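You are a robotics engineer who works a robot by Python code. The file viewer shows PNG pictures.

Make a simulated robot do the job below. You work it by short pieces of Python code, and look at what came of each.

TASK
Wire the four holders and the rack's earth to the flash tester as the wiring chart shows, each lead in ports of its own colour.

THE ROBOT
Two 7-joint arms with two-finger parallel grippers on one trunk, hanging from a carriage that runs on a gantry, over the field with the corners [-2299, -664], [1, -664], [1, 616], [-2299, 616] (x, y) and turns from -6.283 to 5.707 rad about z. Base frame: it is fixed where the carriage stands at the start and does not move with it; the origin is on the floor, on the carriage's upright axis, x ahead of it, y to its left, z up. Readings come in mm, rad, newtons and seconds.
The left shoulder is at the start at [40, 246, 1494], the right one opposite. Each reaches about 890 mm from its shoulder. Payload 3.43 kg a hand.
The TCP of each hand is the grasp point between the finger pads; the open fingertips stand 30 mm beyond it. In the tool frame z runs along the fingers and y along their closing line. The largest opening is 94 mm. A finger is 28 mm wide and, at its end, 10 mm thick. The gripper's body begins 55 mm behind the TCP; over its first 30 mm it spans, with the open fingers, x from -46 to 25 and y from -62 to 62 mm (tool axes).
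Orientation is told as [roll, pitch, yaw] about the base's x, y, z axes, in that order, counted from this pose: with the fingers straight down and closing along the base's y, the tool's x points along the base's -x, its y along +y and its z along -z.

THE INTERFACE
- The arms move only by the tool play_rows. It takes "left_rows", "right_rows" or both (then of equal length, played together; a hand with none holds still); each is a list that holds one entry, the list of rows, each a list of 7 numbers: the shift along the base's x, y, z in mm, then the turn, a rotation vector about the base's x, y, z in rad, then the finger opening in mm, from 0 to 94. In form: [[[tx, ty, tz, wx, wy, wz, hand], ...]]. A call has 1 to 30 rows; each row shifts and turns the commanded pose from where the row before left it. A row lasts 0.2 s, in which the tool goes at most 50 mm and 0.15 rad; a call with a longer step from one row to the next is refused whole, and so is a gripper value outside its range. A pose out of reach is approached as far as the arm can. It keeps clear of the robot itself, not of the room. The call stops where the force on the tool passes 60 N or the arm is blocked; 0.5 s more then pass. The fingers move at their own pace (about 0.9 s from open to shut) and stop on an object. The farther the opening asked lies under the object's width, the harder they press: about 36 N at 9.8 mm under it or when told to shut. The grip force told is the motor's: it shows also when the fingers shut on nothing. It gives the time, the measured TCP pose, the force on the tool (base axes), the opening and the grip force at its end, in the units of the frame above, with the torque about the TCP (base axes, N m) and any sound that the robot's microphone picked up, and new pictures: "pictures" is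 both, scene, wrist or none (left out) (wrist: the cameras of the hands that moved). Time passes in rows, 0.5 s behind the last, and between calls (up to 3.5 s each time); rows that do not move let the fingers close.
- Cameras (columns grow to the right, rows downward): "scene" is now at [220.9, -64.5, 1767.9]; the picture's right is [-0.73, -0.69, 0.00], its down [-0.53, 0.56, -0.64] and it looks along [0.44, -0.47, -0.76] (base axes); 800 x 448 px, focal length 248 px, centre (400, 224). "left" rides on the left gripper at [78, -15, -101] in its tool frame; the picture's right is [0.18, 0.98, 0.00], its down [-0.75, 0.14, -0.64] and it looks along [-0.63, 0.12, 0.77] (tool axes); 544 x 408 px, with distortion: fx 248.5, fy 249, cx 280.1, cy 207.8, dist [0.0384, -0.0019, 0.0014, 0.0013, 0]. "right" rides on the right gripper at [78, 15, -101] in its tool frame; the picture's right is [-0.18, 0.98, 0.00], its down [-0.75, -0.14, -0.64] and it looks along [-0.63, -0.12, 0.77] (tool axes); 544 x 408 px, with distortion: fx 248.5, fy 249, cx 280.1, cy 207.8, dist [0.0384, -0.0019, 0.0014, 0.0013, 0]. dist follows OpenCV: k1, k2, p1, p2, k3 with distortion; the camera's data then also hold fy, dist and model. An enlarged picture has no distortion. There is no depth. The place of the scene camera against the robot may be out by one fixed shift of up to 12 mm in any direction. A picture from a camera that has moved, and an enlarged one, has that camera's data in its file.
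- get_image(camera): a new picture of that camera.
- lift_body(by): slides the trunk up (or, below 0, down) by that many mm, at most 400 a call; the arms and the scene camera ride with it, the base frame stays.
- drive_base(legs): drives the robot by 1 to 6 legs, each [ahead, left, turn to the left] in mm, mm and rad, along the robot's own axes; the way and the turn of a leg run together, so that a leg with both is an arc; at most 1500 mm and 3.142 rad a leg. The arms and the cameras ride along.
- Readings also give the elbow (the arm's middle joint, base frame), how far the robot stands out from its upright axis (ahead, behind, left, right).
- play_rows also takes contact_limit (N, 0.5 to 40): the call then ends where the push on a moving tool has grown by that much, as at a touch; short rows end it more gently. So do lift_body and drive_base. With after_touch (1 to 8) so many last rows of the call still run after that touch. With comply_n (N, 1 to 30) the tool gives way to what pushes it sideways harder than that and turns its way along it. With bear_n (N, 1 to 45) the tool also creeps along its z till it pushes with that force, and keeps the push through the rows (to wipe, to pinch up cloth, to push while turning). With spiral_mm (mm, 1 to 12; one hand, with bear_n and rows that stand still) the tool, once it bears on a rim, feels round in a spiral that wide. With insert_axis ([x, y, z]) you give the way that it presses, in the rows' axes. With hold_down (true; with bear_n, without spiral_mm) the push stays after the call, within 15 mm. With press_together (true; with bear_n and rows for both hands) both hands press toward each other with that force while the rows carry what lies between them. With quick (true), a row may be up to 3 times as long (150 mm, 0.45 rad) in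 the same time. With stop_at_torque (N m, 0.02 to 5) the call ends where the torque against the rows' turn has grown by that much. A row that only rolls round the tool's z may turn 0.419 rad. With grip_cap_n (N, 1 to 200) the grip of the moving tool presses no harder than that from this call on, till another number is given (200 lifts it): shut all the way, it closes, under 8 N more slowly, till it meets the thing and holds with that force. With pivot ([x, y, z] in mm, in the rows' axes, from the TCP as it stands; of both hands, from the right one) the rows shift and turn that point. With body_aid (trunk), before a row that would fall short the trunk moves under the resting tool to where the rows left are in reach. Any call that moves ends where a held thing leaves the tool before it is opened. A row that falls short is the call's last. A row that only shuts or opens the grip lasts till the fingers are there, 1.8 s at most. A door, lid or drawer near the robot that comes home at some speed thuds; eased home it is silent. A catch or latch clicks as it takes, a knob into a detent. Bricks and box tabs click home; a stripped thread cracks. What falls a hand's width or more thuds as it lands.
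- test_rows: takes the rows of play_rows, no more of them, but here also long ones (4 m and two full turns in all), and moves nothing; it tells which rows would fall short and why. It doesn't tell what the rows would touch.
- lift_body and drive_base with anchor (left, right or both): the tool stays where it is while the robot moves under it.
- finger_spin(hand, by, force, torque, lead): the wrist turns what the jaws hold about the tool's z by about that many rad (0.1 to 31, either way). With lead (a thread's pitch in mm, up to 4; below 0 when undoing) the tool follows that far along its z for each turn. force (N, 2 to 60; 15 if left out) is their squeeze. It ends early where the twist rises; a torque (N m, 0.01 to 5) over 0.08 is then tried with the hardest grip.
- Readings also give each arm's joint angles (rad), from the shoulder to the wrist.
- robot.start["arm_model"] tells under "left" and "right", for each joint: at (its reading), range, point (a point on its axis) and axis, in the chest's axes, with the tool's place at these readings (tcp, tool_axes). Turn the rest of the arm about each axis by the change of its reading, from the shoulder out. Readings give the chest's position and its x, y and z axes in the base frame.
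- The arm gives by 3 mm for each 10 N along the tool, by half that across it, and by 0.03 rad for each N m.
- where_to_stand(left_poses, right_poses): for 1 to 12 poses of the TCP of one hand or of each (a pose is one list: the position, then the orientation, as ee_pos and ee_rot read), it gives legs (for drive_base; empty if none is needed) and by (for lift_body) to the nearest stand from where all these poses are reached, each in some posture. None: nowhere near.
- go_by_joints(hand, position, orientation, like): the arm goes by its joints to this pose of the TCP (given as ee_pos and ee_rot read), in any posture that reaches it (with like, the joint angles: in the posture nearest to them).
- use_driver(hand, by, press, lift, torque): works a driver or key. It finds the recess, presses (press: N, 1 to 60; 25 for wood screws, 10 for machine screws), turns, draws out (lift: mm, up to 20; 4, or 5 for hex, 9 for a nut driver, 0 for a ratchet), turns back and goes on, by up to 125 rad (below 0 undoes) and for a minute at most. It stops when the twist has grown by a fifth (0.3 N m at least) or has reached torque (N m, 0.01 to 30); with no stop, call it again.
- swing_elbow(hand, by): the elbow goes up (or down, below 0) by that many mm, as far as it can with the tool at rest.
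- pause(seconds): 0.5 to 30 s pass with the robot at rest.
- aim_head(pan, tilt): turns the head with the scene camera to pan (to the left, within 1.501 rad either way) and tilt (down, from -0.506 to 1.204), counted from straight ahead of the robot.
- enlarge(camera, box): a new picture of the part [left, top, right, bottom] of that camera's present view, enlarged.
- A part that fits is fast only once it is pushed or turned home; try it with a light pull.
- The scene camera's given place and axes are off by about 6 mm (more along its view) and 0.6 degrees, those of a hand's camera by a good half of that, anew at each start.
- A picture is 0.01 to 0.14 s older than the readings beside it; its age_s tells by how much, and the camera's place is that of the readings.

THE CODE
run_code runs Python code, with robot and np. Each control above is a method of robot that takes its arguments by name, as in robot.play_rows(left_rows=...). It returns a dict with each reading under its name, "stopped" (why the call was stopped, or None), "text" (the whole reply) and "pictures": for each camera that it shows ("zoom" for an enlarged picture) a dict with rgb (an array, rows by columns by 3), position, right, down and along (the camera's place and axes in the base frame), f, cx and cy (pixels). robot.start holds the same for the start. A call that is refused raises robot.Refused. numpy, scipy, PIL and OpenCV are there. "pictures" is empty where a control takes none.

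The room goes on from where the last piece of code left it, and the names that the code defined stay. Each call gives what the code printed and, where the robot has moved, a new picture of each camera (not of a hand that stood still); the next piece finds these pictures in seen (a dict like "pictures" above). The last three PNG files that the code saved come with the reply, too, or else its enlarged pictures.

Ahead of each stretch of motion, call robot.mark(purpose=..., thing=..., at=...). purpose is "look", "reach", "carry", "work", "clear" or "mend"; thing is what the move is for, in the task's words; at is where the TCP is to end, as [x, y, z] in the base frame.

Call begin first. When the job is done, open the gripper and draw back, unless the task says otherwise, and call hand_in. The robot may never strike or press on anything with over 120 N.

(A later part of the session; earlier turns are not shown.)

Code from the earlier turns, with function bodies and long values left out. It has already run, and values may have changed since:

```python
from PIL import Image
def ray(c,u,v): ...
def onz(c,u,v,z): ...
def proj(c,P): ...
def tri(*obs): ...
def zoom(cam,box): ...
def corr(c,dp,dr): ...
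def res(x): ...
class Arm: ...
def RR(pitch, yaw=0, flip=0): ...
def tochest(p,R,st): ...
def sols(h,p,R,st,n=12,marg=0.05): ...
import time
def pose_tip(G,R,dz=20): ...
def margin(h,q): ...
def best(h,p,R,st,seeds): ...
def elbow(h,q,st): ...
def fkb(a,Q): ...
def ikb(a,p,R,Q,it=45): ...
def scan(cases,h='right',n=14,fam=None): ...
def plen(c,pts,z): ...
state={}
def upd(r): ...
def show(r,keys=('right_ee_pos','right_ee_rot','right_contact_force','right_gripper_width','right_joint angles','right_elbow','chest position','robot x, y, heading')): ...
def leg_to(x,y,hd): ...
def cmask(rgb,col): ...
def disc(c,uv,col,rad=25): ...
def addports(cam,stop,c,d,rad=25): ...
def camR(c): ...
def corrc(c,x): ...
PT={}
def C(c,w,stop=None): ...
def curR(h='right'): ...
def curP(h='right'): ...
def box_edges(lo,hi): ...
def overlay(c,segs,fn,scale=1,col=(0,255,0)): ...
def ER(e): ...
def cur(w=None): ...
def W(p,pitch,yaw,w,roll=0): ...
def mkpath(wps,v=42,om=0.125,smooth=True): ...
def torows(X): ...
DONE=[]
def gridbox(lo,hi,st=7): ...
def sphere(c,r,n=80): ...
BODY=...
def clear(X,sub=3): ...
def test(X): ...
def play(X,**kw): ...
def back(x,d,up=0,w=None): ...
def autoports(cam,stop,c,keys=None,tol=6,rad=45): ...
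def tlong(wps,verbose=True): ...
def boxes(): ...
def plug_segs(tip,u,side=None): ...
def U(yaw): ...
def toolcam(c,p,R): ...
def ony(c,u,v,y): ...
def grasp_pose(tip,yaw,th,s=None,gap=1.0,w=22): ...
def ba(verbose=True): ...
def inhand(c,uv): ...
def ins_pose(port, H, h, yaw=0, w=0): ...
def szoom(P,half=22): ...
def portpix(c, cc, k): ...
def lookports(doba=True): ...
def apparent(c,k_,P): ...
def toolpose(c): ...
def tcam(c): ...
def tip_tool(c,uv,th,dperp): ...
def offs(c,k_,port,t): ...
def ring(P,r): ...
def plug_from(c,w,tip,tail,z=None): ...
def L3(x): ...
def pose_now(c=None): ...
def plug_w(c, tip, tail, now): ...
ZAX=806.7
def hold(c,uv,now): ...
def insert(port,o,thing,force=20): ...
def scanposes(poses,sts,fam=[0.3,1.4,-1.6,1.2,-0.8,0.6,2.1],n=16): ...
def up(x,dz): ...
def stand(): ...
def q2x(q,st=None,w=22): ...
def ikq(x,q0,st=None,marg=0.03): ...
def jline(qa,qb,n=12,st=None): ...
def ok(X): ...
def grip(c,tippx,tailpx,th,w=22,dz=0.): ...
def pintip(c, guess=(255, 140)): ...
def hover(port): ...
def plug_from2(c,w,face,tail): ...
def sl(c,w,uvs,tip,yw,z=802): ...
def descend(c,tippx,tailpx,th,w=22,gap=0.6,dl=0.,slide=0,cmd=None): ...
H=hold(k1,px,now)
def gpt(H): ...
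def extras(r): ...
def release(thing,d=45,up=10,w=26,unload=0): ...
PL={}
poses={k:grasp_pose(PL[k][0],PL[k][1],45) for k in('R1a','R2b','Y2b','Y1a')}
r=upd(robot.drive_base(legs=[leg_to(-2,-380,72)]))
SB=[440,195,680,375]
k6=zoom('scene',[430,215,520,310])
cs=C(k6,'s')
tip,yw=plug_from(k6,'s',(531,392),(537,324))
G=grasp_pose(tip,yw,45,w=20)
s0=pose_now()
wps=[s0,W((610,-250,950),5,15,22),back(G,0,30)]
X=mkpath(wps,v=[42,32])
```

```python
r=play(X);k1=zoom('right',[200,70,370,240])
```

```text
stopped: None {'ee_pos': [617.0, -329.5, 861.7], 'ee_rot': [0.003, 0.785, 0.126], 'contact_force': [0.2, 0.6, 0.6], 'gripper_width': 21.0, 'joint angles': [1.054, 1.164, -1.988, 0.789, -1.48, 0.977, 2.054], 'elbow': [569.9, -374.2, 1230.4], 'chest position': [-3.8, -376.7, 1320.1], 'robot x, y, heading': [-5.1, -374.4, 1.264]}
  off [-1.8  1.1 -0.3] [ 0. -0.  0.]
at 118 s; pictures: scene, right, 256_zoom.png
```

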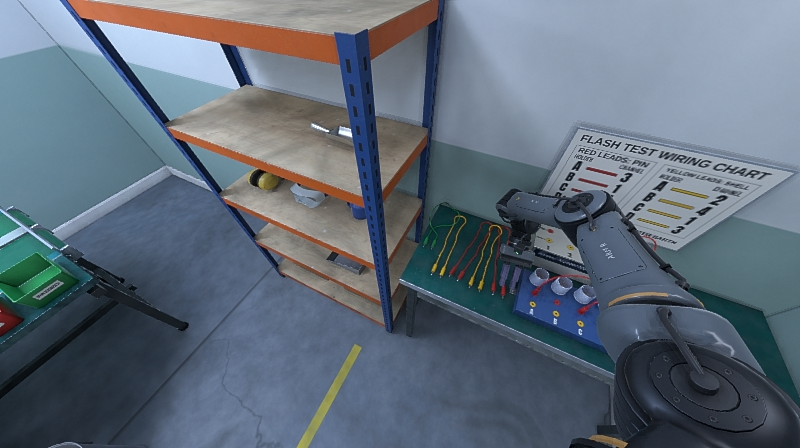

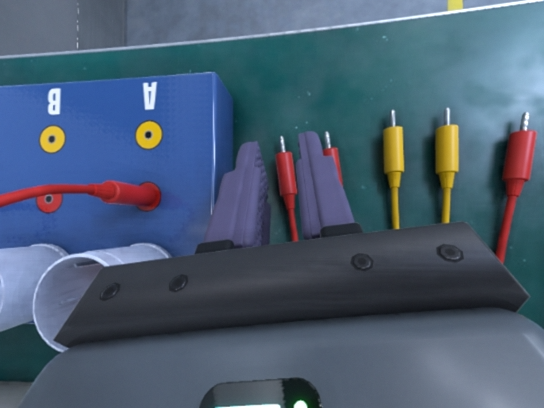

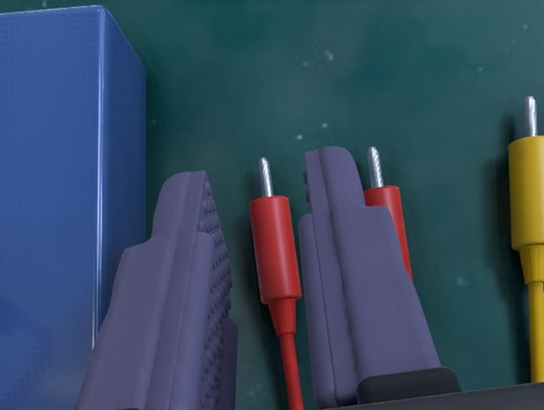

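```python
G,k1=descend(k1,(263,157),(286,335),45,w=20,gap=0.6,dl=1.0,cmd=X[-1]);now=pose_now(k1);print(now-G)
```

```text
tip [ 569.5 -336.7  806.7] len 53.6 yaw 6.8
every row is in reach {('body', 'rack'): 17.4, ('body', 'holderA'): 9.8, ('fing', 'bench'): 0.6, ('fing', 'rack'): 15.5}
stopped: None {'ee_pos': [617.4, -329.2, 831.6], 'ee_rot': [0.002, 0.786, 0.119], 'contact_force': [0.7, 0.9, -0.6], 'gripper_width': 20.6, 'joint angles': [1.058, 1.1, -2.176, 0.763, -1.265, 1.127, 2.183], 'elbow': [564.0, -359.6, 1215.1], 'chest position': [-3.8, -376.0, 1319.4], 'robot x, y, heading': [-5.1, -374.4, 1.264]}
  off [-0.2  0.8 -0. ] [0. 0. 0.]
[ 0.54  0.5  -0.11  0.   -0.    0.    0.6 ]
at 120 s; pictures: scene, right, 260_zoom.png
```

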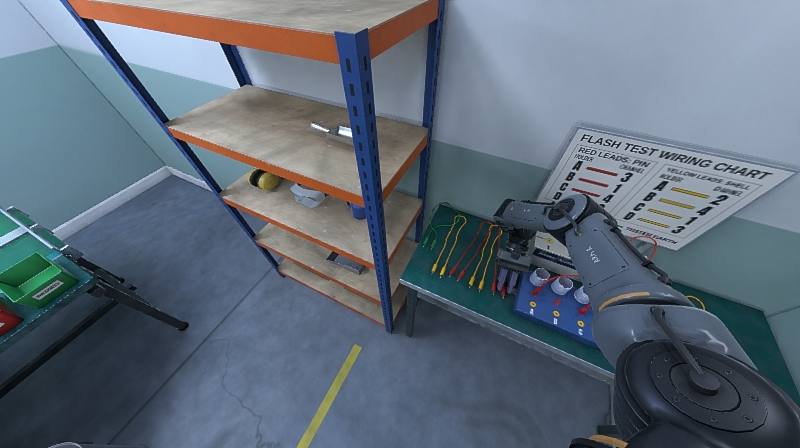

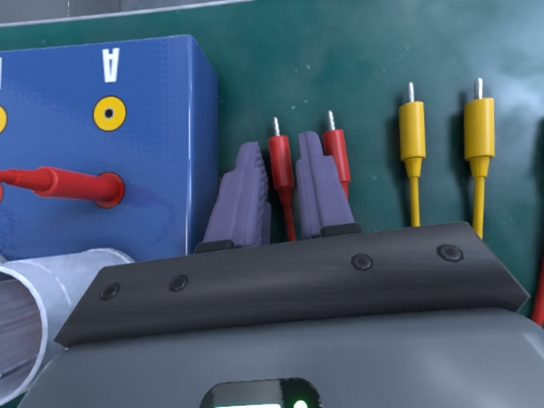

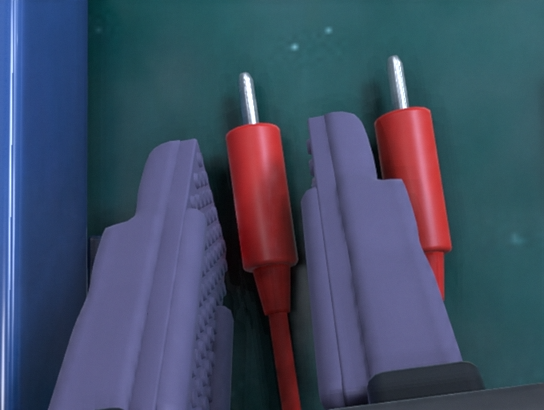

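```python
k1,now=grip(k1,(245,73),(279,313),45,w=20);px=pintip(k1);print(px);H=hold(k1,px,now);kg=k1
I=ins_pose('r1',H,7,0);E=ins_pose('r1',H,-13.7,0);print(clear([E]))
g=now.copy();g[6]=0
X=mkpath([g,up(g,55),W((660,-325,985),10,8,0),W((775,-400,1015),-40,0,0),up(I,30),I],v=[22,42,42,35,15]);test(X)
if ok(X) and 22<(RR(H['th'])@(np.array([-14,0,30])-H['t']))[0]-13.7<27:
    robot.mark(purpose='carry',thing='third red lead, plug for tester channel 1',at=L3(E))
    SB=[430,195,640,355]
    r=play(X);o,k5=hover('r1');Image.fromarray(kg['rgb']).save('v2.png')
```

```text
tip [ 570.1 -336.2  806.7] len 53.5 yaw 7.1
corr [ 0.15 -0.7   0.11 -0.    0.    0.01 -0.6 ]
stopped: None {'ee_pos': [617.5, -329.4, 831.5], 'ee_rot': [0.002, 0.786, 0.119], 'contact_force': [0.3, -0.1, 0.3], 'gripper_width': 10.8, 'joint angles': [1.058, 1.098, -2.176, 0.763, -1.265, 1.127, 2.183], 'elbow': [562.8, -363.1, 1216.5], 'chest position': [-3.8, -376.2, 1319.3], 'robot x, y, heading': [-5.1, -374.4, 1.264]}
(250.50819672131146, 135.0)
t [16.9 -0.6 51.9] s 23.6 th 45.0
{('fing', 'tester'): 3.8}
test: every row is in reach
rows 21 clear {('body', 'rack'): 17.2, ('body', 'holderA'): 10.0, ('fing', 'bench'): 0.4, ('fing', 'rack'): 18.7}
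stopped: None {'ee_pos': [820.7, -418.4, 955.1], 'ee_rot': [-0.006, -0.786, 0.002], 'contact_force': [-0.1, 0.1, -1.3], 'gripper_width': 10.7, 'joint angles': [1.292, 1.981, -1.991, 1.726, -0.391, -0.623, 2.4], 'elbow': [516.9, -612.4, 1339.7], 'chest position': [-4.2, -375.2, 1319.9], 'robot x, y, heading': [-5.1, -374.4, 1.264]}
  off [-0.2  0.5 -0.1] [-0.01 -0.    0.  ]
ports seen {'r1': ([1.6, 0.5], 0.99), 'r2': ([2.4, 0.5], 1.03), 'y1': ([1.0, 2.4], 0.97), 'y2': ([4.9, 1.3], 1.03)}
[-0.24  0.04 -0.55  0.03 -0.25 -0.06] offset [ 0.37 -1.02 -7.5 ] tip px [250.85 185.95]
at 128 s; pictures: scene, right, v0.png, v1.png, v2.png
```

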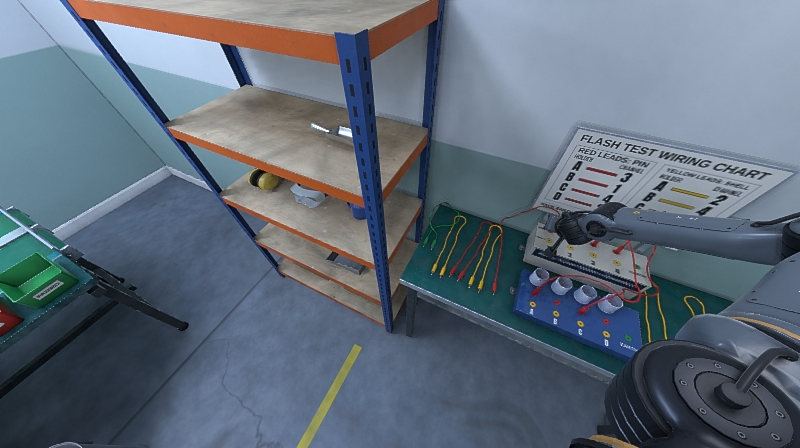

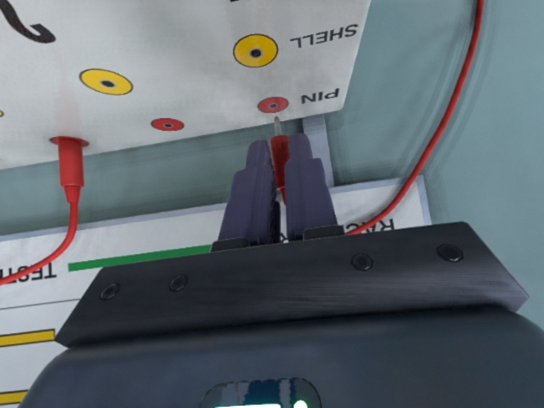

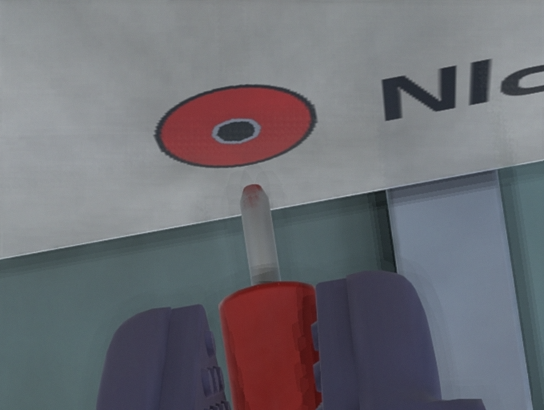

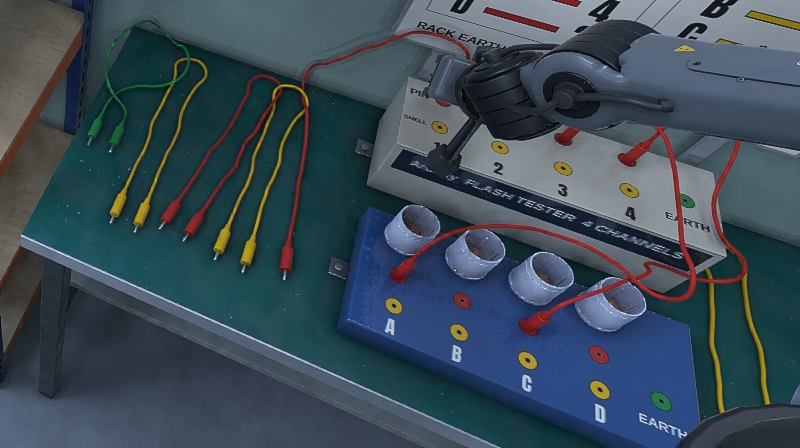

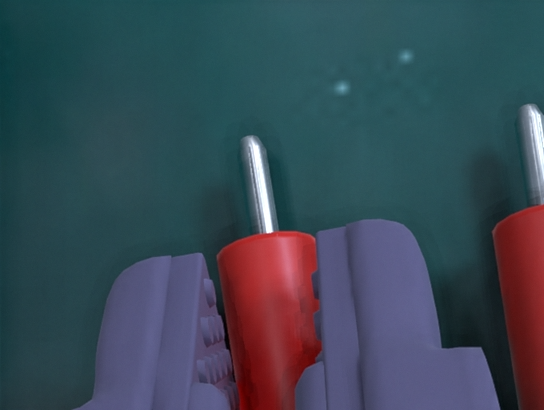

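```python
def approach(port,o,thing):
    e=curP()+o-[0,0,13.7];robot.mark(purpose='work',thing=thing,at=L3(e))
    dz=o[2]+1.5;n=max(1,int(np.ceil(-dz/6)))
    r=play([[o[0]/n,o[1]/n,dz/n,0,0,0,0]]*n)
    k_,pc=lookports();o2=offs(pc,k_,port,H['t']);print('offset now',o2.round(1));return o2,zoom('right',[240,80,320,160])
def push(port,o2,ka,lim=26):
    rows=[[0,0,-2.5,0,0,0,0] for i in range(int(np.ceil((-o2[2]+13.7+lim*0.5)/2.5)))]
    rows[0][0],rows[0][1]=float(o2[0]),float(o2[1]);rows[0][2]=-1
    r=play(rows,contact_limit=lim);extras(r)
    kb=zoom('right',[240,80,320,160]);p=pose_now(kb);print('tip - port',(p[:3]+ER(p[3:6])@H['t']-PT[port]).round(1))
    Image.fromarray(np.hstack([ka['rgb'],kb['rgb']])).save('v0.png');return r
o2,ka=approach('r1',o,'third red lead, plug into tester channel 1')
if np.linalg.norm(o2[:2])<1.6: r=push('r1',o2,ka)
```

```text
stopped: None {'ee_pos': [821.4, -421.2, 950.1], 'ee_rot': [-0.005, -0.783, 0.003], 'contact_force': [-0.1, 0.4, -0.4], 'gripper_width': 10.7, 'joint angles': [1.286, 1.972, -2.011, 1.716, -0.367, -0.618, 2.4], 'elbow': [516.4, -611.0, 1335.1], 'chest position': [-4.2, -375.2, 1319.9], 'robot x, y, heading': [-5.1, -374.4, 1.264]}
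ports seen {'r1': ([-1.0, 0.1], 0.96), 'r2': ([-1.4, 0.5], 1.05), 'y1': ([-2.1, 0.6], 1.0), 'y2': ([-2.3, 0.4], 1.05)}
offset now [-0.1  1.6 -1.6]
stopped: stopped in row 12 (right hand): the force on the tool changed by as much as was asked; the commanded pose now lies on the row's line, as far along as the tool got {'ee_pos': [821.1, -417.8, 934.5], 'ee_rot': [0.006, -0.798, -0.009], 'contact_force': [1.4, -0.2, 1.3], 'gripper_width': 10.7, 'joint angles': [1.274, 1.934, -2.063, 1.695, -0.298, -0.634, 2.421], 'elbow': [522.8, -598.8, 1330.3], 'chest position': [-3.8, -375.1, 1319.8], 'robot x, y, heading': [-5.0, -374.4, 1.264]}
['heard: snap']
tip - port [  0.7   0.9 -13.2]
at 134 s; pictures: scene, right, v0.png
```

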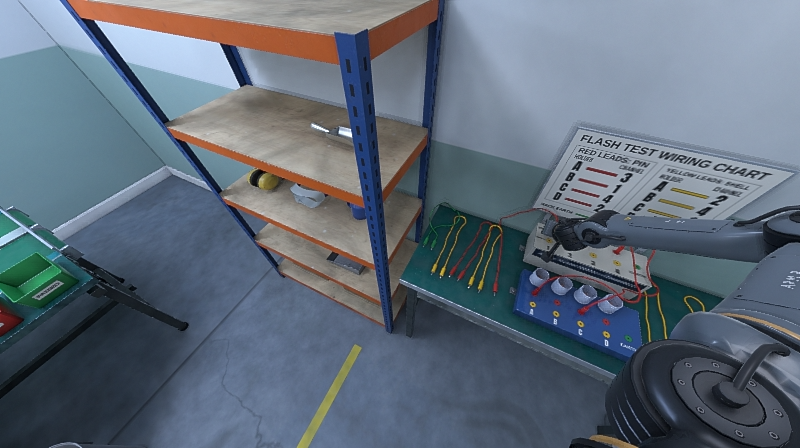

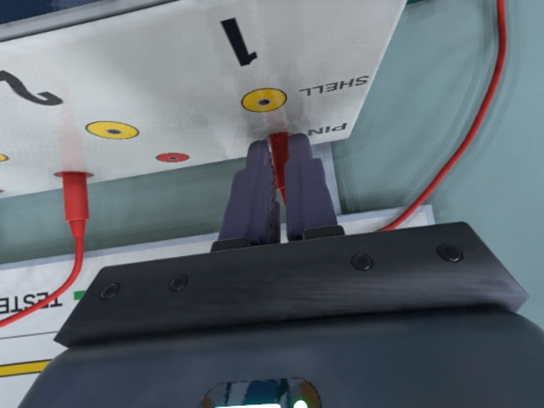

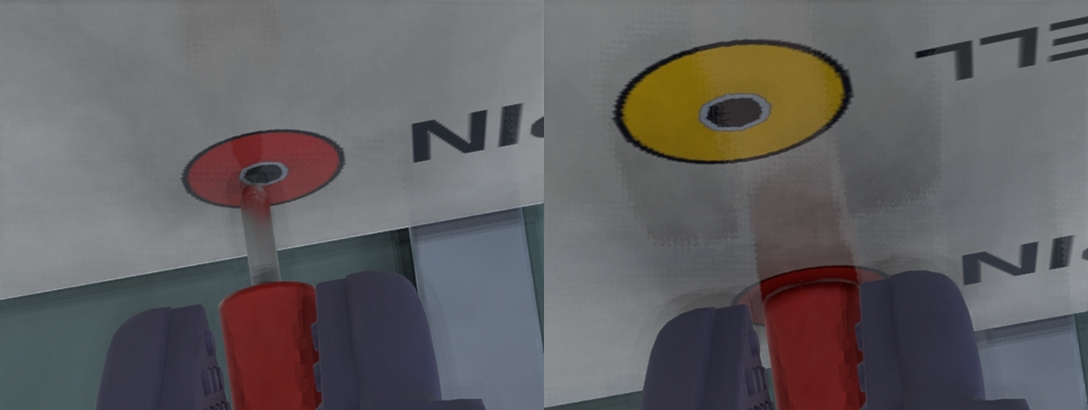

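```python
DONE.append('r1')
k6=zoom('scene',[440,200,530,305]);k7=zoom('scene',[455,265,515,302])
```

```text
at 134 s; pictures: 281_zoom.png, 282_zoom.png
```

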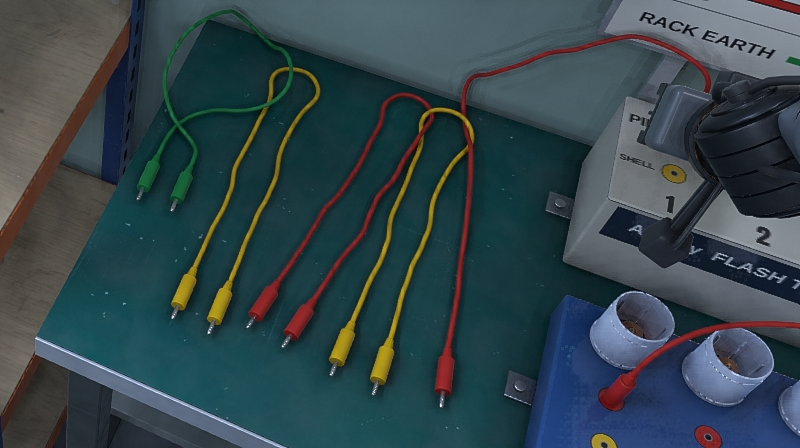

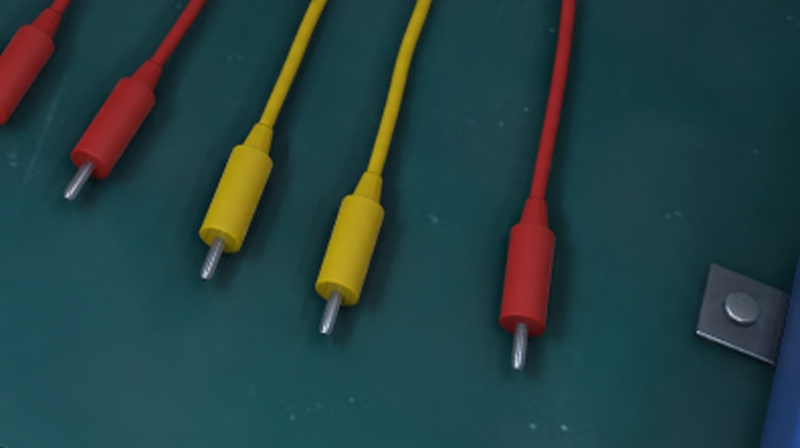

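```python
def goto_grasp(e,via,G,thing,v=42,hgt=30):
    X=mkpath([e]+via+[back(G,0,hgt)],v=[v]*len(via)+[32]);print('rows',len(X)-1,clear(X))
    t_=robot.test_rows(right_rows=[torows(X)[:30]])['text'];print(t_);assert 'every row' in t_
    robot.mark(purpose='reach',thing=thing,at=L3(G));r=play(X)
    k1=zoom('right',[200,70,370,240]);k5=zoom('scene',SB);Image.fromarray(k1['rgb']).save('v1.png');Image.fromarray(k5['rgb']).save('v2.png');return X,k1,k5
tip,yw=plug_from(k7,'s',(517.5,369),(537,199));G=grasp_pose(tip,yw,45)
c0=pose_now();via=[W((690,-350,1010),-10,5,24),W((630,-310,930),35,yw,22)]
tlong([c0,back(c0,45,25)]+via+[back(G,0,30),G,up(G,50),W((600,-370,985),5,5,0),W((590,-487,985),-45,0,0),W((592,-487,870),-45,0,0)])
e=release('third red lead, plug in tester channel 1',45,25)
Image.fromarray(robot.get_image(camera='right')['pictures']['right']['rgb']).save('v0.png')
X,k1,k5=goto_grasp(e,via,G,'third red lead, other plug')
```

```text
tip [ 569.7 -310.2  806.7] len 54.2 yaw 6.9
test: every row is in reach
stopped: None {'ee_pos': [788.2, -420.1, 989.0], 'ee_rot': [-0.003, -0.79, 0.006], 'contact_force': [-0.2, 0.1, -0.1], 'gripper_width': 26.5, 'joint angles': [1.265, 2.098, -1.892, 1.899, -0.475, -0.682, 2.412], 'elbow': [493.6, -638.1, 1352.6], 'chest position': [-4.2, -375.2, 1319.9], 'robot x, y, heading': [-5.1, -374.4, 1.264]}
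rows 16 {}
every row is in reach
stopped: None {'ee_pos': [617.8, -302.4, 862.3], 'ee_rot': [-0.001, 0.794, 0.122], 'contact_force': [-0.6, -0.4, 0.3], 'gripper_width': 22.5, 'joint angles': [1.147, 1.08, -2.178, 0.747, -1.435, 1.108, 2.094], 'elbow': [564.5, -348.2, 1226.3], 'chest position': [-4.5, -376.5, 1317.8], 'robot x, y, heading': [-5.1, -374.4, 1.264]}
  off [-0.1  2.   0.3] [-0.    0.01  0.  ]
at 140 s; pictures: scene, right, v0.png, v1.png, v2.png
```

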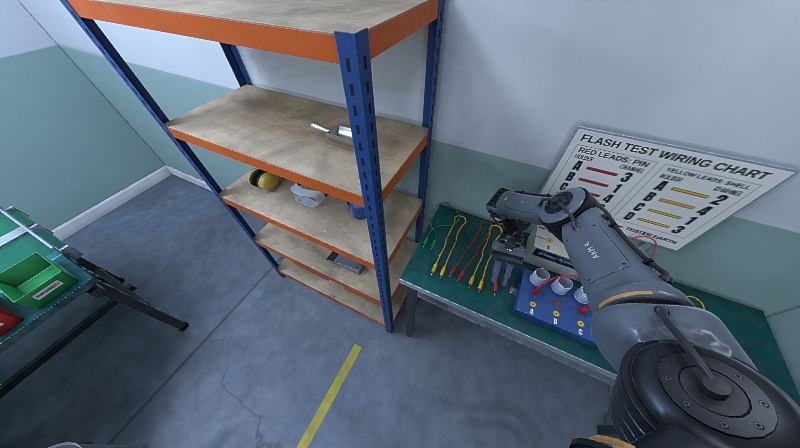

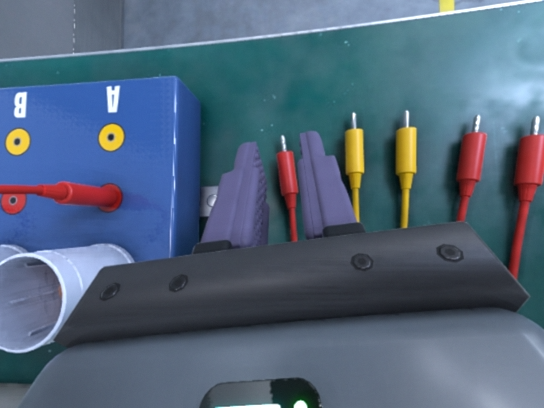

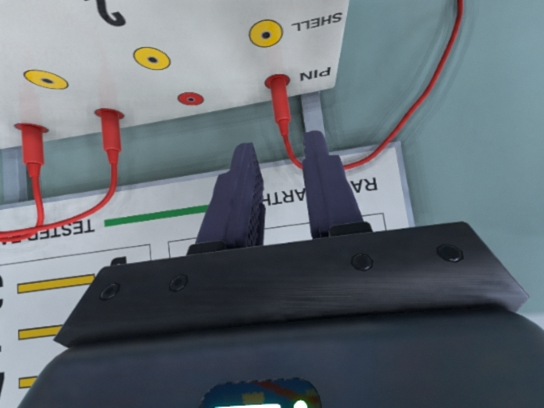

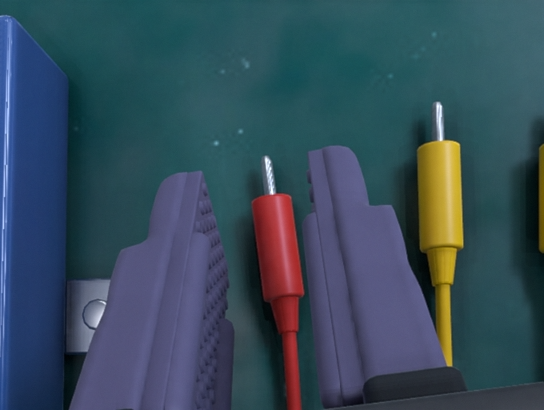

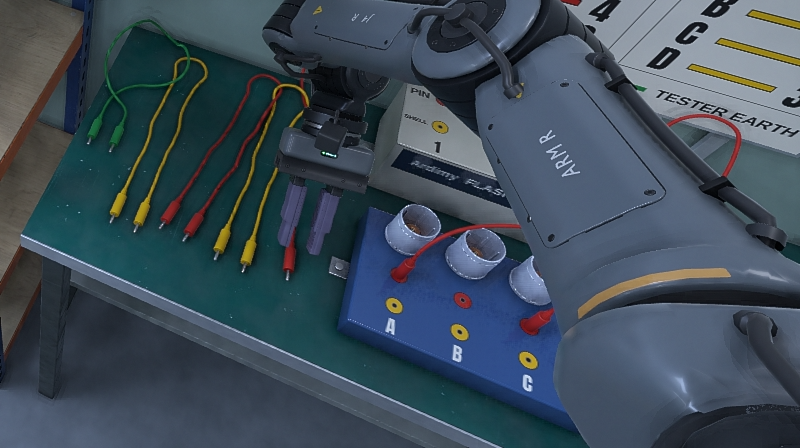

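```python
def pick(c,tippx,tailpx,th,w=22,cmd=None,**kw):
    global H,kg
    G,k=descend(c,tippx,tailpx,th,w=w,cmd=cmd,**kw);Image.fromarray(k['rgb']).save('v1.png')
    k=zoom('right',[240,90,320,170]);now=pose_now(k);t=tip_tool(k,pintip(k),np.degrees(now[4]),now[2]-ZAX);tip=now[:3]+ER(now[3:6])@t
    d=grasp_pose(tip,np.degrees(now[5]),th,gap=0.6)-now;d[:2]+=kw.get('dl',0)*U(np.degrees(now[5])+90)[:2];print('left over',d[:3].round(1),'force',state['right_contact_force'])
    assert np.linalg.norm(d[:2])<4 and abs(d[2])<2.5
    rows=[[0,0,0,0,0,0,0]]
    if np.linalg.norm(d[:2])>1.2 or d[2]<-0.9: rows=[[.6*d[0],.6*d[1],min(0,.7*d[2]),0,0,0,w]]+rows
    r=play(rows);kg=zoom('right',[240,90,320,170]);now=pose_now(kg);px=pintip(kg);H=hold(kg,px,now);Image.fromarray(kg['rgb']).save('v2.png');now[6]=0;return now
def carry_path(g,via,port,yaw,lift=50,v=42,drop=35):
    I=ins_pose(port,H,7,yaw);E=ins_pose(port,H,-13.7,yaw);print('end',clear([E]))
    X=mkpath([g,up(g,lift)]+via+[up(I,drop),I],v=[22]+[v]*len(via)+[35,15]);test(X);return X,E
g=pick(k1,(266,156),(290,331),45,cmd=X[-1])
X,E=carry_path(g,[W((600,-360,985),5,5,0),W((588,-480,1005),-40,0,0)],'rB',0)
```

```text
tip [ 569.3 -309.1  806.7] len 53.0 yaw 7.1
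every row is in reach {('fing', 'bench'): 0.6}
stopped: None {'ee_pos': [618.1, -305.4, 831.5], 'ee_rot': [0.01, 0.791, 0.13], 'contact_force': [0.0, -0.4, -0.4], 'gripper_width': 22.5, 'joint angles': [1.084, 1.023, -2.251, 0.7, -1.251, 1.208, 2.203], 'elbow': [557.6, -337.6, 1212.2], 'chest position': [-4.4, -376.3, 1320.0], 'robot x, y, heading': [-5.1, -374.4, 1.264]}
  off [ 0.6 -2.2 -0.1] [0.01 0.01 0.01]
left over [-0.4  0.9  0.3] force [0.0, -0.4, -0.4]
stopped: None {'ee_pos': [618.1, -305.6, 831.5], 'ee_rot': [0.01, 0.791, 0.128], 'contact_force': [-0.7, 0.1, 0.4], 'gripper_width': 10.5, 'joint angles': [1.084, 1.023, -2.251, 0.698, -1.251, 1.208, 2.203], 'elbow': [557.6, -337.6, 1212.2], 'chest position': [-4.5, -376.4, 1320.0], 'robot x, y, heading': [-5.1, -374.4, 1.264]}
t [17.   0.5 52.1] s 23.8 th 45.3
end {('fing', 'rack'): 4.1}
test: every row is in reach
rows 21 clear {('fing', 'bench'): 0.2}
at 142 s; pictures: scene, right, v1.png, v2.png
```

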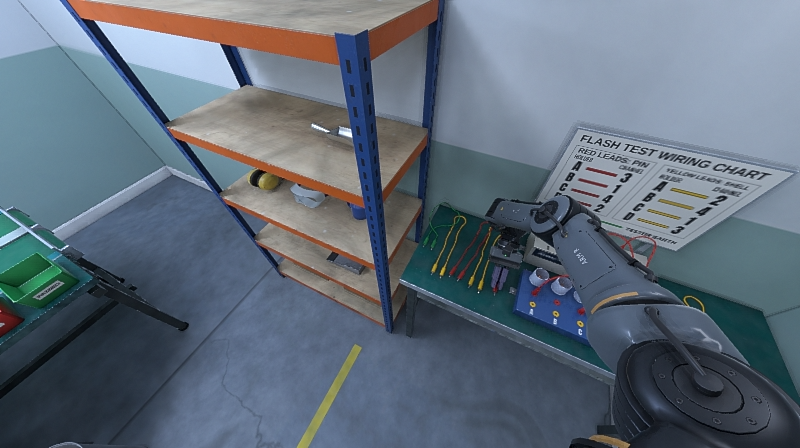

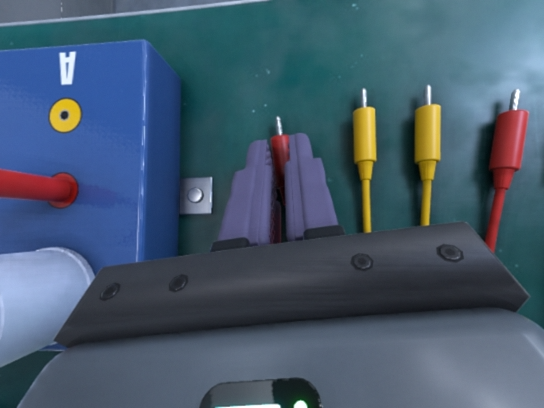

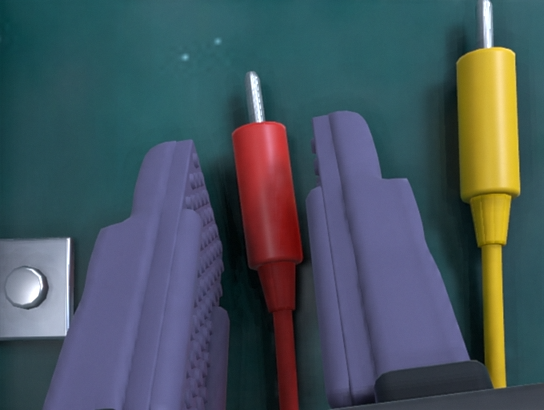

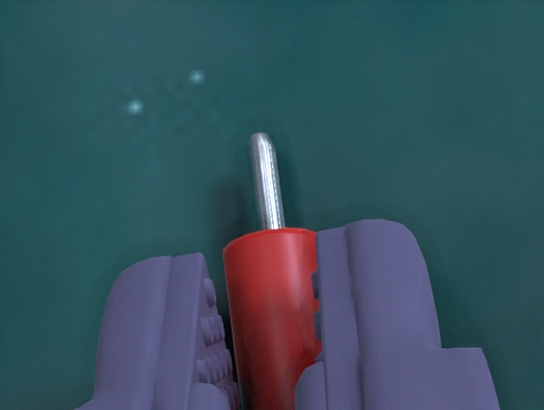

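```python
robot.mark(purpose='carry',thing='third red lead, plug for holder B',at=L3(E))
r=play(X);o,k5=hover('rB')
```

```text
stopped: None {'ee_pos': [590.1, -487.5, 891.2], 'ee_rot': [-0.009, -0.776, 0.007], 'contact_force': [-0.7, 0.4, 0.4], 'gripper_width': 10.5, 'joint angles': [0.956, 1.847, -2.578, 2.171, 0.791, -1.011, 2.051], 'elbow': [533.1, -586.2, 1349.4], 'chest position': [-4.5, -376.7, 1325.4], 'robot x, y, heading': [-5.1, -374.4, 1.264]}
  off [-2.1  0.5 -0.1] [-0.01  0.    0.01]
ports seen {'rB': ([1.1, -2.0], 0.97), 'yB': ([2.0, -2.6], 1.03), 'rD': ([1.5, -2.4], 1.0), 'yC': ([2.3, -2.9], 1.03), 'yA': ([1.3, -2.2], 1.02)}
[-0.33  0.55 -0.21 -0.2   0.15 -0.48] offset [ 1.7   0.07 -5.98] tip px [259.63 182.84]
at 147 s; pictures: scene, right, v0.png, v1.png
```

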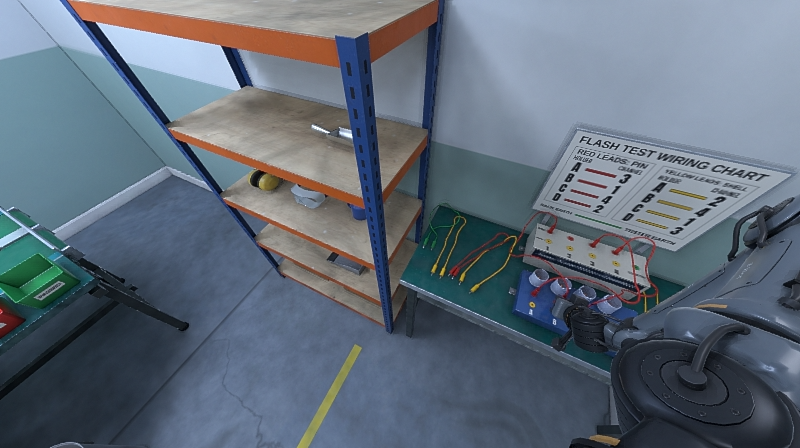

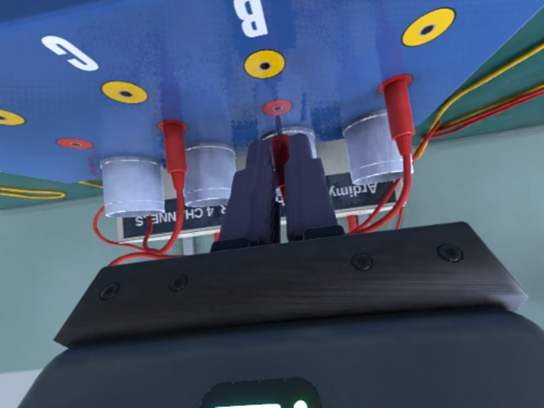

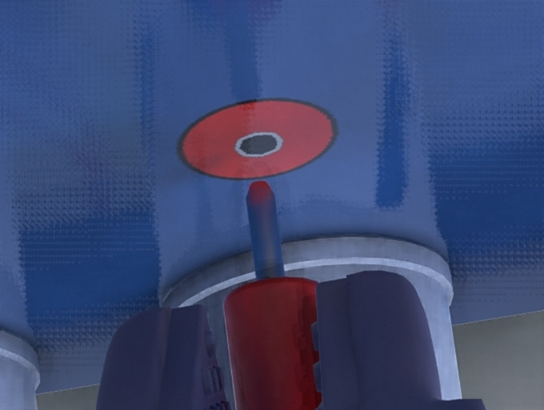

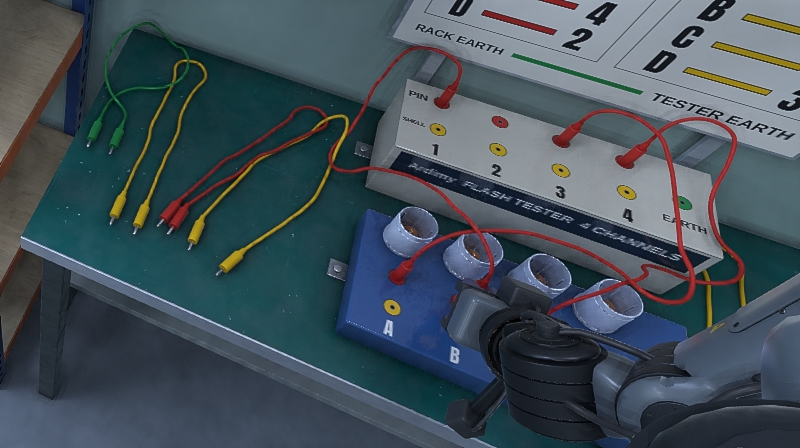

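```python
def approach(port,o,thing):
    e=curP()+o-[0,0,13.7];robot.mark(purpose='work',thing=thing,at=L3(e))
    dz=o[2]+1.5;n=max(1,int(np.ceil(-dz/6)));k=0.7
    r=play([[k*o[0]/n,k*o[1]/n,dz/n,0,0,0,0]]*n)
    k_,pc=lookports();o2=offs(pc,k_,port,H['t']);print('offset now',o2.round(1));o2[:2]*=0.6;return o2,zoom('right',[240,80,320,160])
print(robot.test_rows(right_rows=[[[1,0,-32,0,0,0,0]]])['text'])
o2,ka=approach('rB',o,'third red lead, plug into holder B')
if np.linalg.norm(o2[:2])<1.2: r=push('rB',o2,ka)
k6=zoom('scene',[440,200,550,305]);k7=zoom('scene',[440,255,500,300]);Image.fromarray(k6['rgb']).save('v1.png');Image.fromarray(k7['rgb']).save('v2.png')
```

```text
every row is in reach
stopped: None {'ee_pos': [591.9, -486.7, 885.6], 'ee_rot': [-0.007, -0.776, 0.007], 'contact_force': [-0.8, 1.0, 1.9], 'gripper_width': 10.5, 'joint angles': [0.941, 1.803, -2.58, 2.143, 0.789, -1.018, 2.093], 'elbow': [542.3, -574.0, 1342.8], 'chest position': [-3.1, -376.7, 1328.5], 'robot x, y, heading': [-5.1, -374.4, 1.264]}
ports seen {'rB': ([1.2, 4.2], 0.94), 'yB': ([1.7, 5.9], 0.99), 'rD': ([2.9, 2.4], 0.96), 'yC': ([3.4, 4.4], 0.98), 'yA': ([-1.0, 7.8], 0.99)}
offset now [-0.2 -1.  -0.6]
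stopped: stopped in row 11 (right hand): the force on the tool changed by as much as was asked; the commanded pose now lies on the row's line, as far along as the tool got {'ee_pos': [590.8, -487.4, 870.4], 'ee_rot': [0.002, -0.792, -0.003], 'contact_force': [0.8, 2.0, 0.0], 'gripper_width': 10.5, 'joint angles': [0.66, 1.667, -2.393, 2.089, 0.878, -1.072, 2.178], 'elbow': [557.9, -538.2, 1321.2], 'chest position': [-3.4, -376.1, 1327.7], 'robot x, y, heading': [-5.0, -374.4, 1.264]}
['heard: snap']
tip - port [ -0.5  -0.1 -13.3]
at 150 s; pictures: scene, right, v0.png, v1.png, v2.png
```

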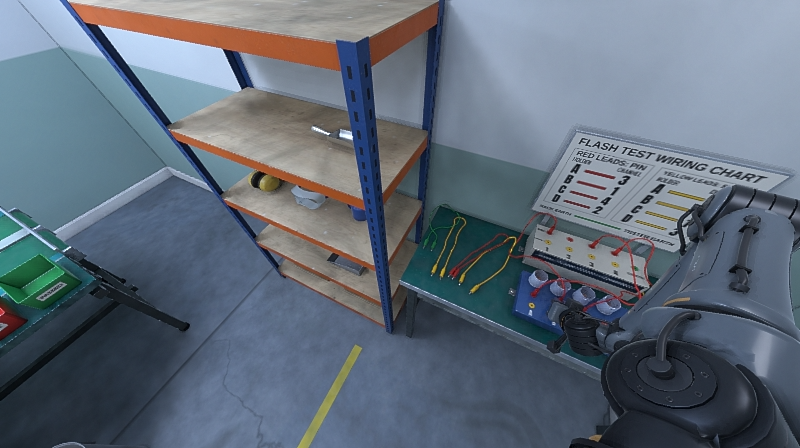

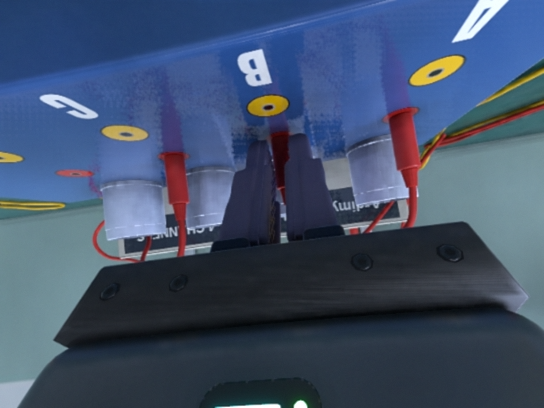

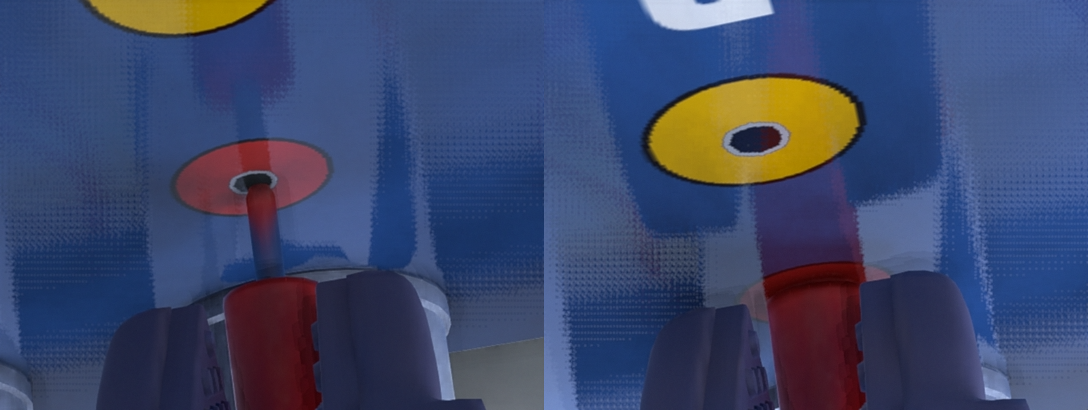

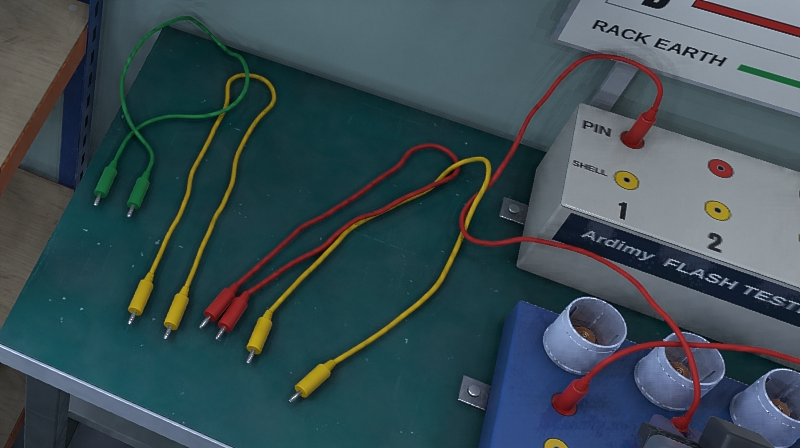

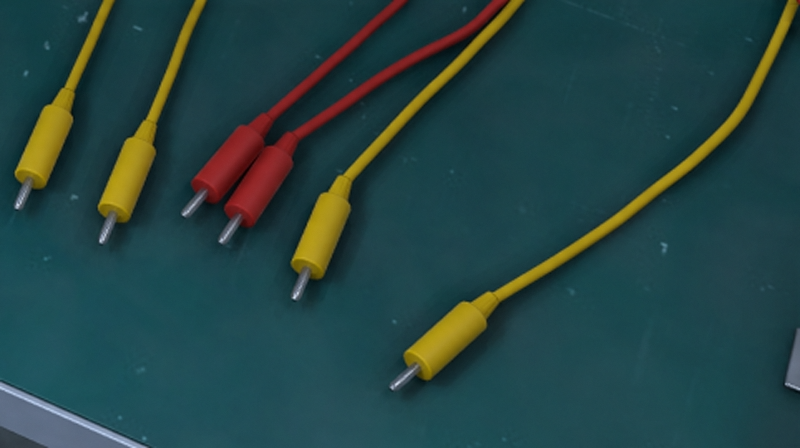

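```python
DONE.append('rB')
tip,yw=plug_from(k7,'s',(391,388),(497,296));tb,yb=plug_from(k7,'s',(294,299),(346,177));plug_from(k7,'s',(221,243),(295,134));plug_from(k7,'s',(184,215),(269,116))
c0=pose_now();e=back(c0,40,50)
for th in (45,42):
    G=grasp_pose(tip,yw,th);print(G,clear([G]))
    via=[W((570,-380,990),-10,-5,24),W((605,-275,930),32,yw+5,22)]
    tlong([c0,e]+via+[back(G,0,30),G,up(G,50),W((620,-300,990),10,-15,0),W((730,-400,1030),-40,-5,0),W((775,-420,935),th-90,0,0)])
    print(clear(mkpath([e]+via+[back(G,0,30)])))
```

```text
tip [ 542.  -232.   806.7] len 54.7 yaw -25.7
tip [ 559.2 -192.2  806.7] len 54.3 yaw -2.5
tip [ 568.5 -162.3  806.7] len 54.7 yaw -10.8
tip [ 573.3 -146.8  806.7] len 54.2 yaw -15.9
[ 585.74 -252.98  832.01    0.      0.79   -0.45   22.  ] {('fing', 'bench'): 1.0}
test: right hand would fall short: row 4, 5, 6, 7, 8 (row 4: joint 3, 7 at its end (1 is at the shoulder); short by 73.0 mm and 0.244 rad; another posture of the arm reaches the last pose; with body_aid the robot looks for a place from which the rows are in reach)
{}
[ 585.17 -252.7   832.56    0.      0.73   -0.45   22.  ] {('fing', 'bench'): 1.0}
test: right hand would fall short: row 4, 5, 6, 7, 8 (row 4: joint 3, 7 at its end (1 is at the shoulder); short by 73.0 mm and 0.192 rad; another posture of the arm reaches the last pose; with body_aid the robot looks for a place from which the rows are in reach)
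{}
at 150 s; pictures: scene
```

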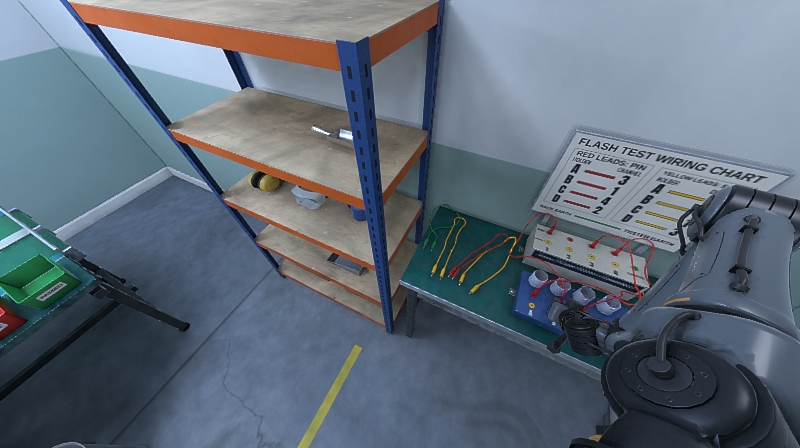

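```python
poses=dict(Y1a=grasp_pose(tip,yw,45),Y1a42=grasp_pose(tip,yw,41),Y1b=grasp_pose(tb,yb,45),R2=grasp_pose((570,-160),-15,45),Y2b=grasp_pose(*PL['Y2b'],45))
poses.update({k+'_%d'%yy:ins_pose(k,H,-13,yy) for k,yy in [('y1',0),('r2',0),('rD',0),('yC',0),('yC',-15),('yA',0)]})
scanposes(poses,[(-376,1327,72),(-376,1327,82),(-376,1360,82),(-376,1327,92),(-300,1340,72),(-300,1340,80),(-230,1340,72)],n=20,fam=[0.3,1.3,-1.3,1.4,-0.4,0.,2.1])
```

```text
(-376, 1327, 72) Y1a:0.17[0.1, 1.2, -0.6, 1.1, -1.2, 0.7, 2.8] Y1a42:0.14[-0.0, 1.2, -0.4, 1.2, -1.2, 0.5, 2.9] Y1b:0.37 R2:0.27 Y2b:-0.02 y1_0:0.52 r2_0:0.49 rD_0:0.25 yC_0:0.09 yC_-15:0.36 yA_0:0.32
(-376, 1327, 82) Y1a:0.21[-0.6, 1.2, 0.1, 1.1, -1.2, 0.7, 2.8] Y1a42:0.19[-0.7, 1.1, 0.2, 1.2, -1.2, 0.5, 2.8] Y1b:0.39 R2:0.29 Y2b:0.26 y1_0:0.39 r2_0:0.36 rD_0:0.10 yC_0:-0.06 yC_-15:0.36 yA_0:0.15
(-376, 1360, 82) Y1a:0.26[-0.4, 1.2, -0.2, 1.0, -1.1, 0.7, 2.7] Y1a42:0.23[-0.5, 1.1, 0.0, 1.1, -1.2, 0.6, 2.8] Y1b:0.39 R2:0.30 Y2b:0.09 y1_0:0.36 r2_0:0.28 rD_0:0.21 yC_0:0.06 yC_-15:0.25 yA_0:0.35
(-376, 1327, 92) Y1a:0.20[-1.0, 1.0, 0.5, 1.1, -1.3, 0.7, 2.7] Y1a42:0.17[-1.0, 1.0, 0.6, 1.2, -1.3, 0.5, 2.7] Y1b:0.41 R2:0.32 Y2b:0.35 y1_0:0.46 r2_0:0.12 rD_0:0.04 yC_0:-0.10 yC_-15:0.19 yA_0:0.03
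(-300, 1340, 72) Y1a:0.25[-0.2, 1.3, -0.5, 1.1, -1.1, 0.8, 2.8] Y1a42:0.22[-0.4, 1.3, -0.2, 1.2, -1.1, 0.6, 2.8] Y1b:0.39 R2:0.33 Y2b:0.30 y1_0:0.52 r2_0:0.43 rD_0:0.20 yC_0:0.07 yC_-15:0.43 yA_0:0.21
(-300, 1340, 80) Y1a:0.31[-0.7, 1.2, 0.1, 1.1, -1.2, 0.8, 2.7] Y1a42:-9.00[0.9, 1.6, -2.3, 1.4, -0.0, 0.9, 3.3] Y1b:0.44 R2:0.34 Y2b:0.39 y1_0:0.36 r2_0:0.54 rD_0:0.12 yC_0:-0.02 yC_-15:0.34 yA_0:0.07
(-230, 1340, 72) Y1a:0.33[-0.6, 1.3, -0.2, 1.1, -1.1, 0.8, 2.7] Y1a42:0.32[-0.7, 1.3, 0.0, 1.2, -1.1, 0.7, 2.7] Y1b:0.40 R2:0.38 Y2b:0.38 y1_0:0.43 r2_0:0.30 rD_0:0.18 yC_0:0.04 yC_-15:0.34 yA_0:0.12
at 150 s; pictures: none, as the robot has not moved
```

```python
def reach_ok(wps):
    t_=robot.test_rows(right_rows=[torows(np.array(wps))])['text'];return 'every row' in t_,t_
G=grasp_pose(tip,yw,45)
t0=time.time()
for v1 in [W((570,-380,990),-10,-5,24),W((560,-330,960),-40,-20,24),W((560,-330,960),-40,20,24),W((560,-300,950),-20,30,24),W((600,-330,1000),-45,0,24),W((580,-350,960),10,30,24)]:
    for v2 in [W((605,-275,930),32,yw+5,22),W((570,-250,910),0,yw,22),W((570,-250,910),5,10,22),W((575,-250,900),25,-5,22)]:
        o_,t_=reach_ok([c0,e,v1,v2,back(G,0,30),G]);print('OK' if o_ else t_[28:90],end=' | ')
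    print()
print(time.time()-t0)
```

```text
row 4, 5 (row 4: joint 3, 7 at its end (1 is at the shoulder) |  row 3, 4, 5 (row 3: joint 5, 7 at its end (1 is at the should | OK | OK | 
 row 2, 3, 4, 5 (row 2: joint 2, 5 at its end (1 is at the sho |  row 2, 3, 4, 5 (row 2: joint 2, 5 at its end (1 is at the sho |  row 2, 3, 4 (row 2: joint 2, 5 at its end (1 is at the should |  row 2, 3, 4, 5 (row 2: joint 2, 5 at its end (1 is at the sho | 
 row 4, 5 (row 4: joint 3, 7 at its end (1 is at the shoulder) |  row 3, 4, 5 (row 3: joint 3, 5, 7 at its end (1 is at the sho | OK | OK | 
 row 4, 5 (row 4: joint 3, 7 at its end (1 is at the shoulder) |  row 3, 4, 5 (row 3: joint 3, 7 at its end (1 is at the should | OK | OK | 
 row 2, 3, 4, 5 (row 2: joint 5, 7 at its end (1 is at the sho |  row 2, 3, 4, 5 (row 2: joint 5, 7 at its end (1 is at the sho |  row 2, 3 (row 2: joint 5, 7 at its end (1 is at the shoulder) |  row 2, 3 (row 2: joint 5, 7 at its end (1 is at the shoulder) | 
 row 4, 5 (row 4: joint 3, 7 at its end (1 is at the shoulder) |  row 3, 4, 5 (row 3: joint 3, 5, 7 at its end (1 is at the sho | OK | OK | 
8.444409847259521
at 150 s; pictures: scene
```

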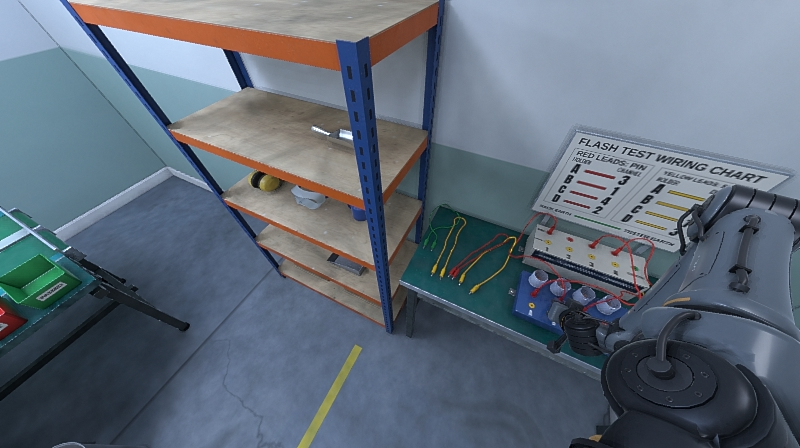

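```python
via=[W((570,-380,990),-10,0,24),W((578,-255,905),27,-3,22)]
for on in ([W((600,-270,930),25,0,0),W((690,-350,1020),-15,10,0)],[W((600,-280,940),20,5,0),W((700,-370,1030),-25,15,0)]):
    print(reach_ok([c0,e]+via+[back(G,0,30),G,up(G,40)]+on+[W((775,-420,1000),-45,0,0),W((775,-420,925),-45,0,0)]))
e=release('third red lead, plug in holder B',40,50)
Image.fromarray(robot.get_image(camera='right')['pictures']['right']['rgb']).save('v0.png')
X,k1,k5=goto_grasp(e,via,G,'yellow lead, first plug')
```

```text
(True, 'every row is in reach')
(True, 'every row is in reach')
stopped: None {'ee_pos': [563.6, -487.6, 947.7], 'ee_rot': [-0.006, -0.78, 0.002], 'contact_force': [0.9, -0.3, 0.4], 'gripper_width': 26.4, 'joint angles': [0.405, 1.833, -2.217, 2.358, 1.14, -1.038, 1.881], 'elbow': [547.4, -551.0, 1379.1], 'chest position': [-4.1, -375.4, 1326.4], 'robot x, y, heading': [-5.1, -374.4, 1.264]}
rows 17 {}
every row is in reach
stopped: None {'ee_pos': [587.0, -253.7, 861.1], 'ee_rot': [-0.005, 0.793, -0.45], 'contact_force': [0.2, 0.6, 0.6], 'gripper_width': 22.5, 'joint angles': [0.225, 1.391, -0.895, 1.239, -0.97, 0.822, 3.026], 'elbow': [567.8, -474.8, 1251.3], 'chest position': [-3.5, -376.0, 1328.6], 'robot x, y, heading': [-5.1, -374.4, 1.264]}
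  off [ 1.3 -0.7 -0.9] [-0.01  0.01 -0.  ]
at 157 s; pictures: scene, right, v0.png, v1.png, v2.png
```

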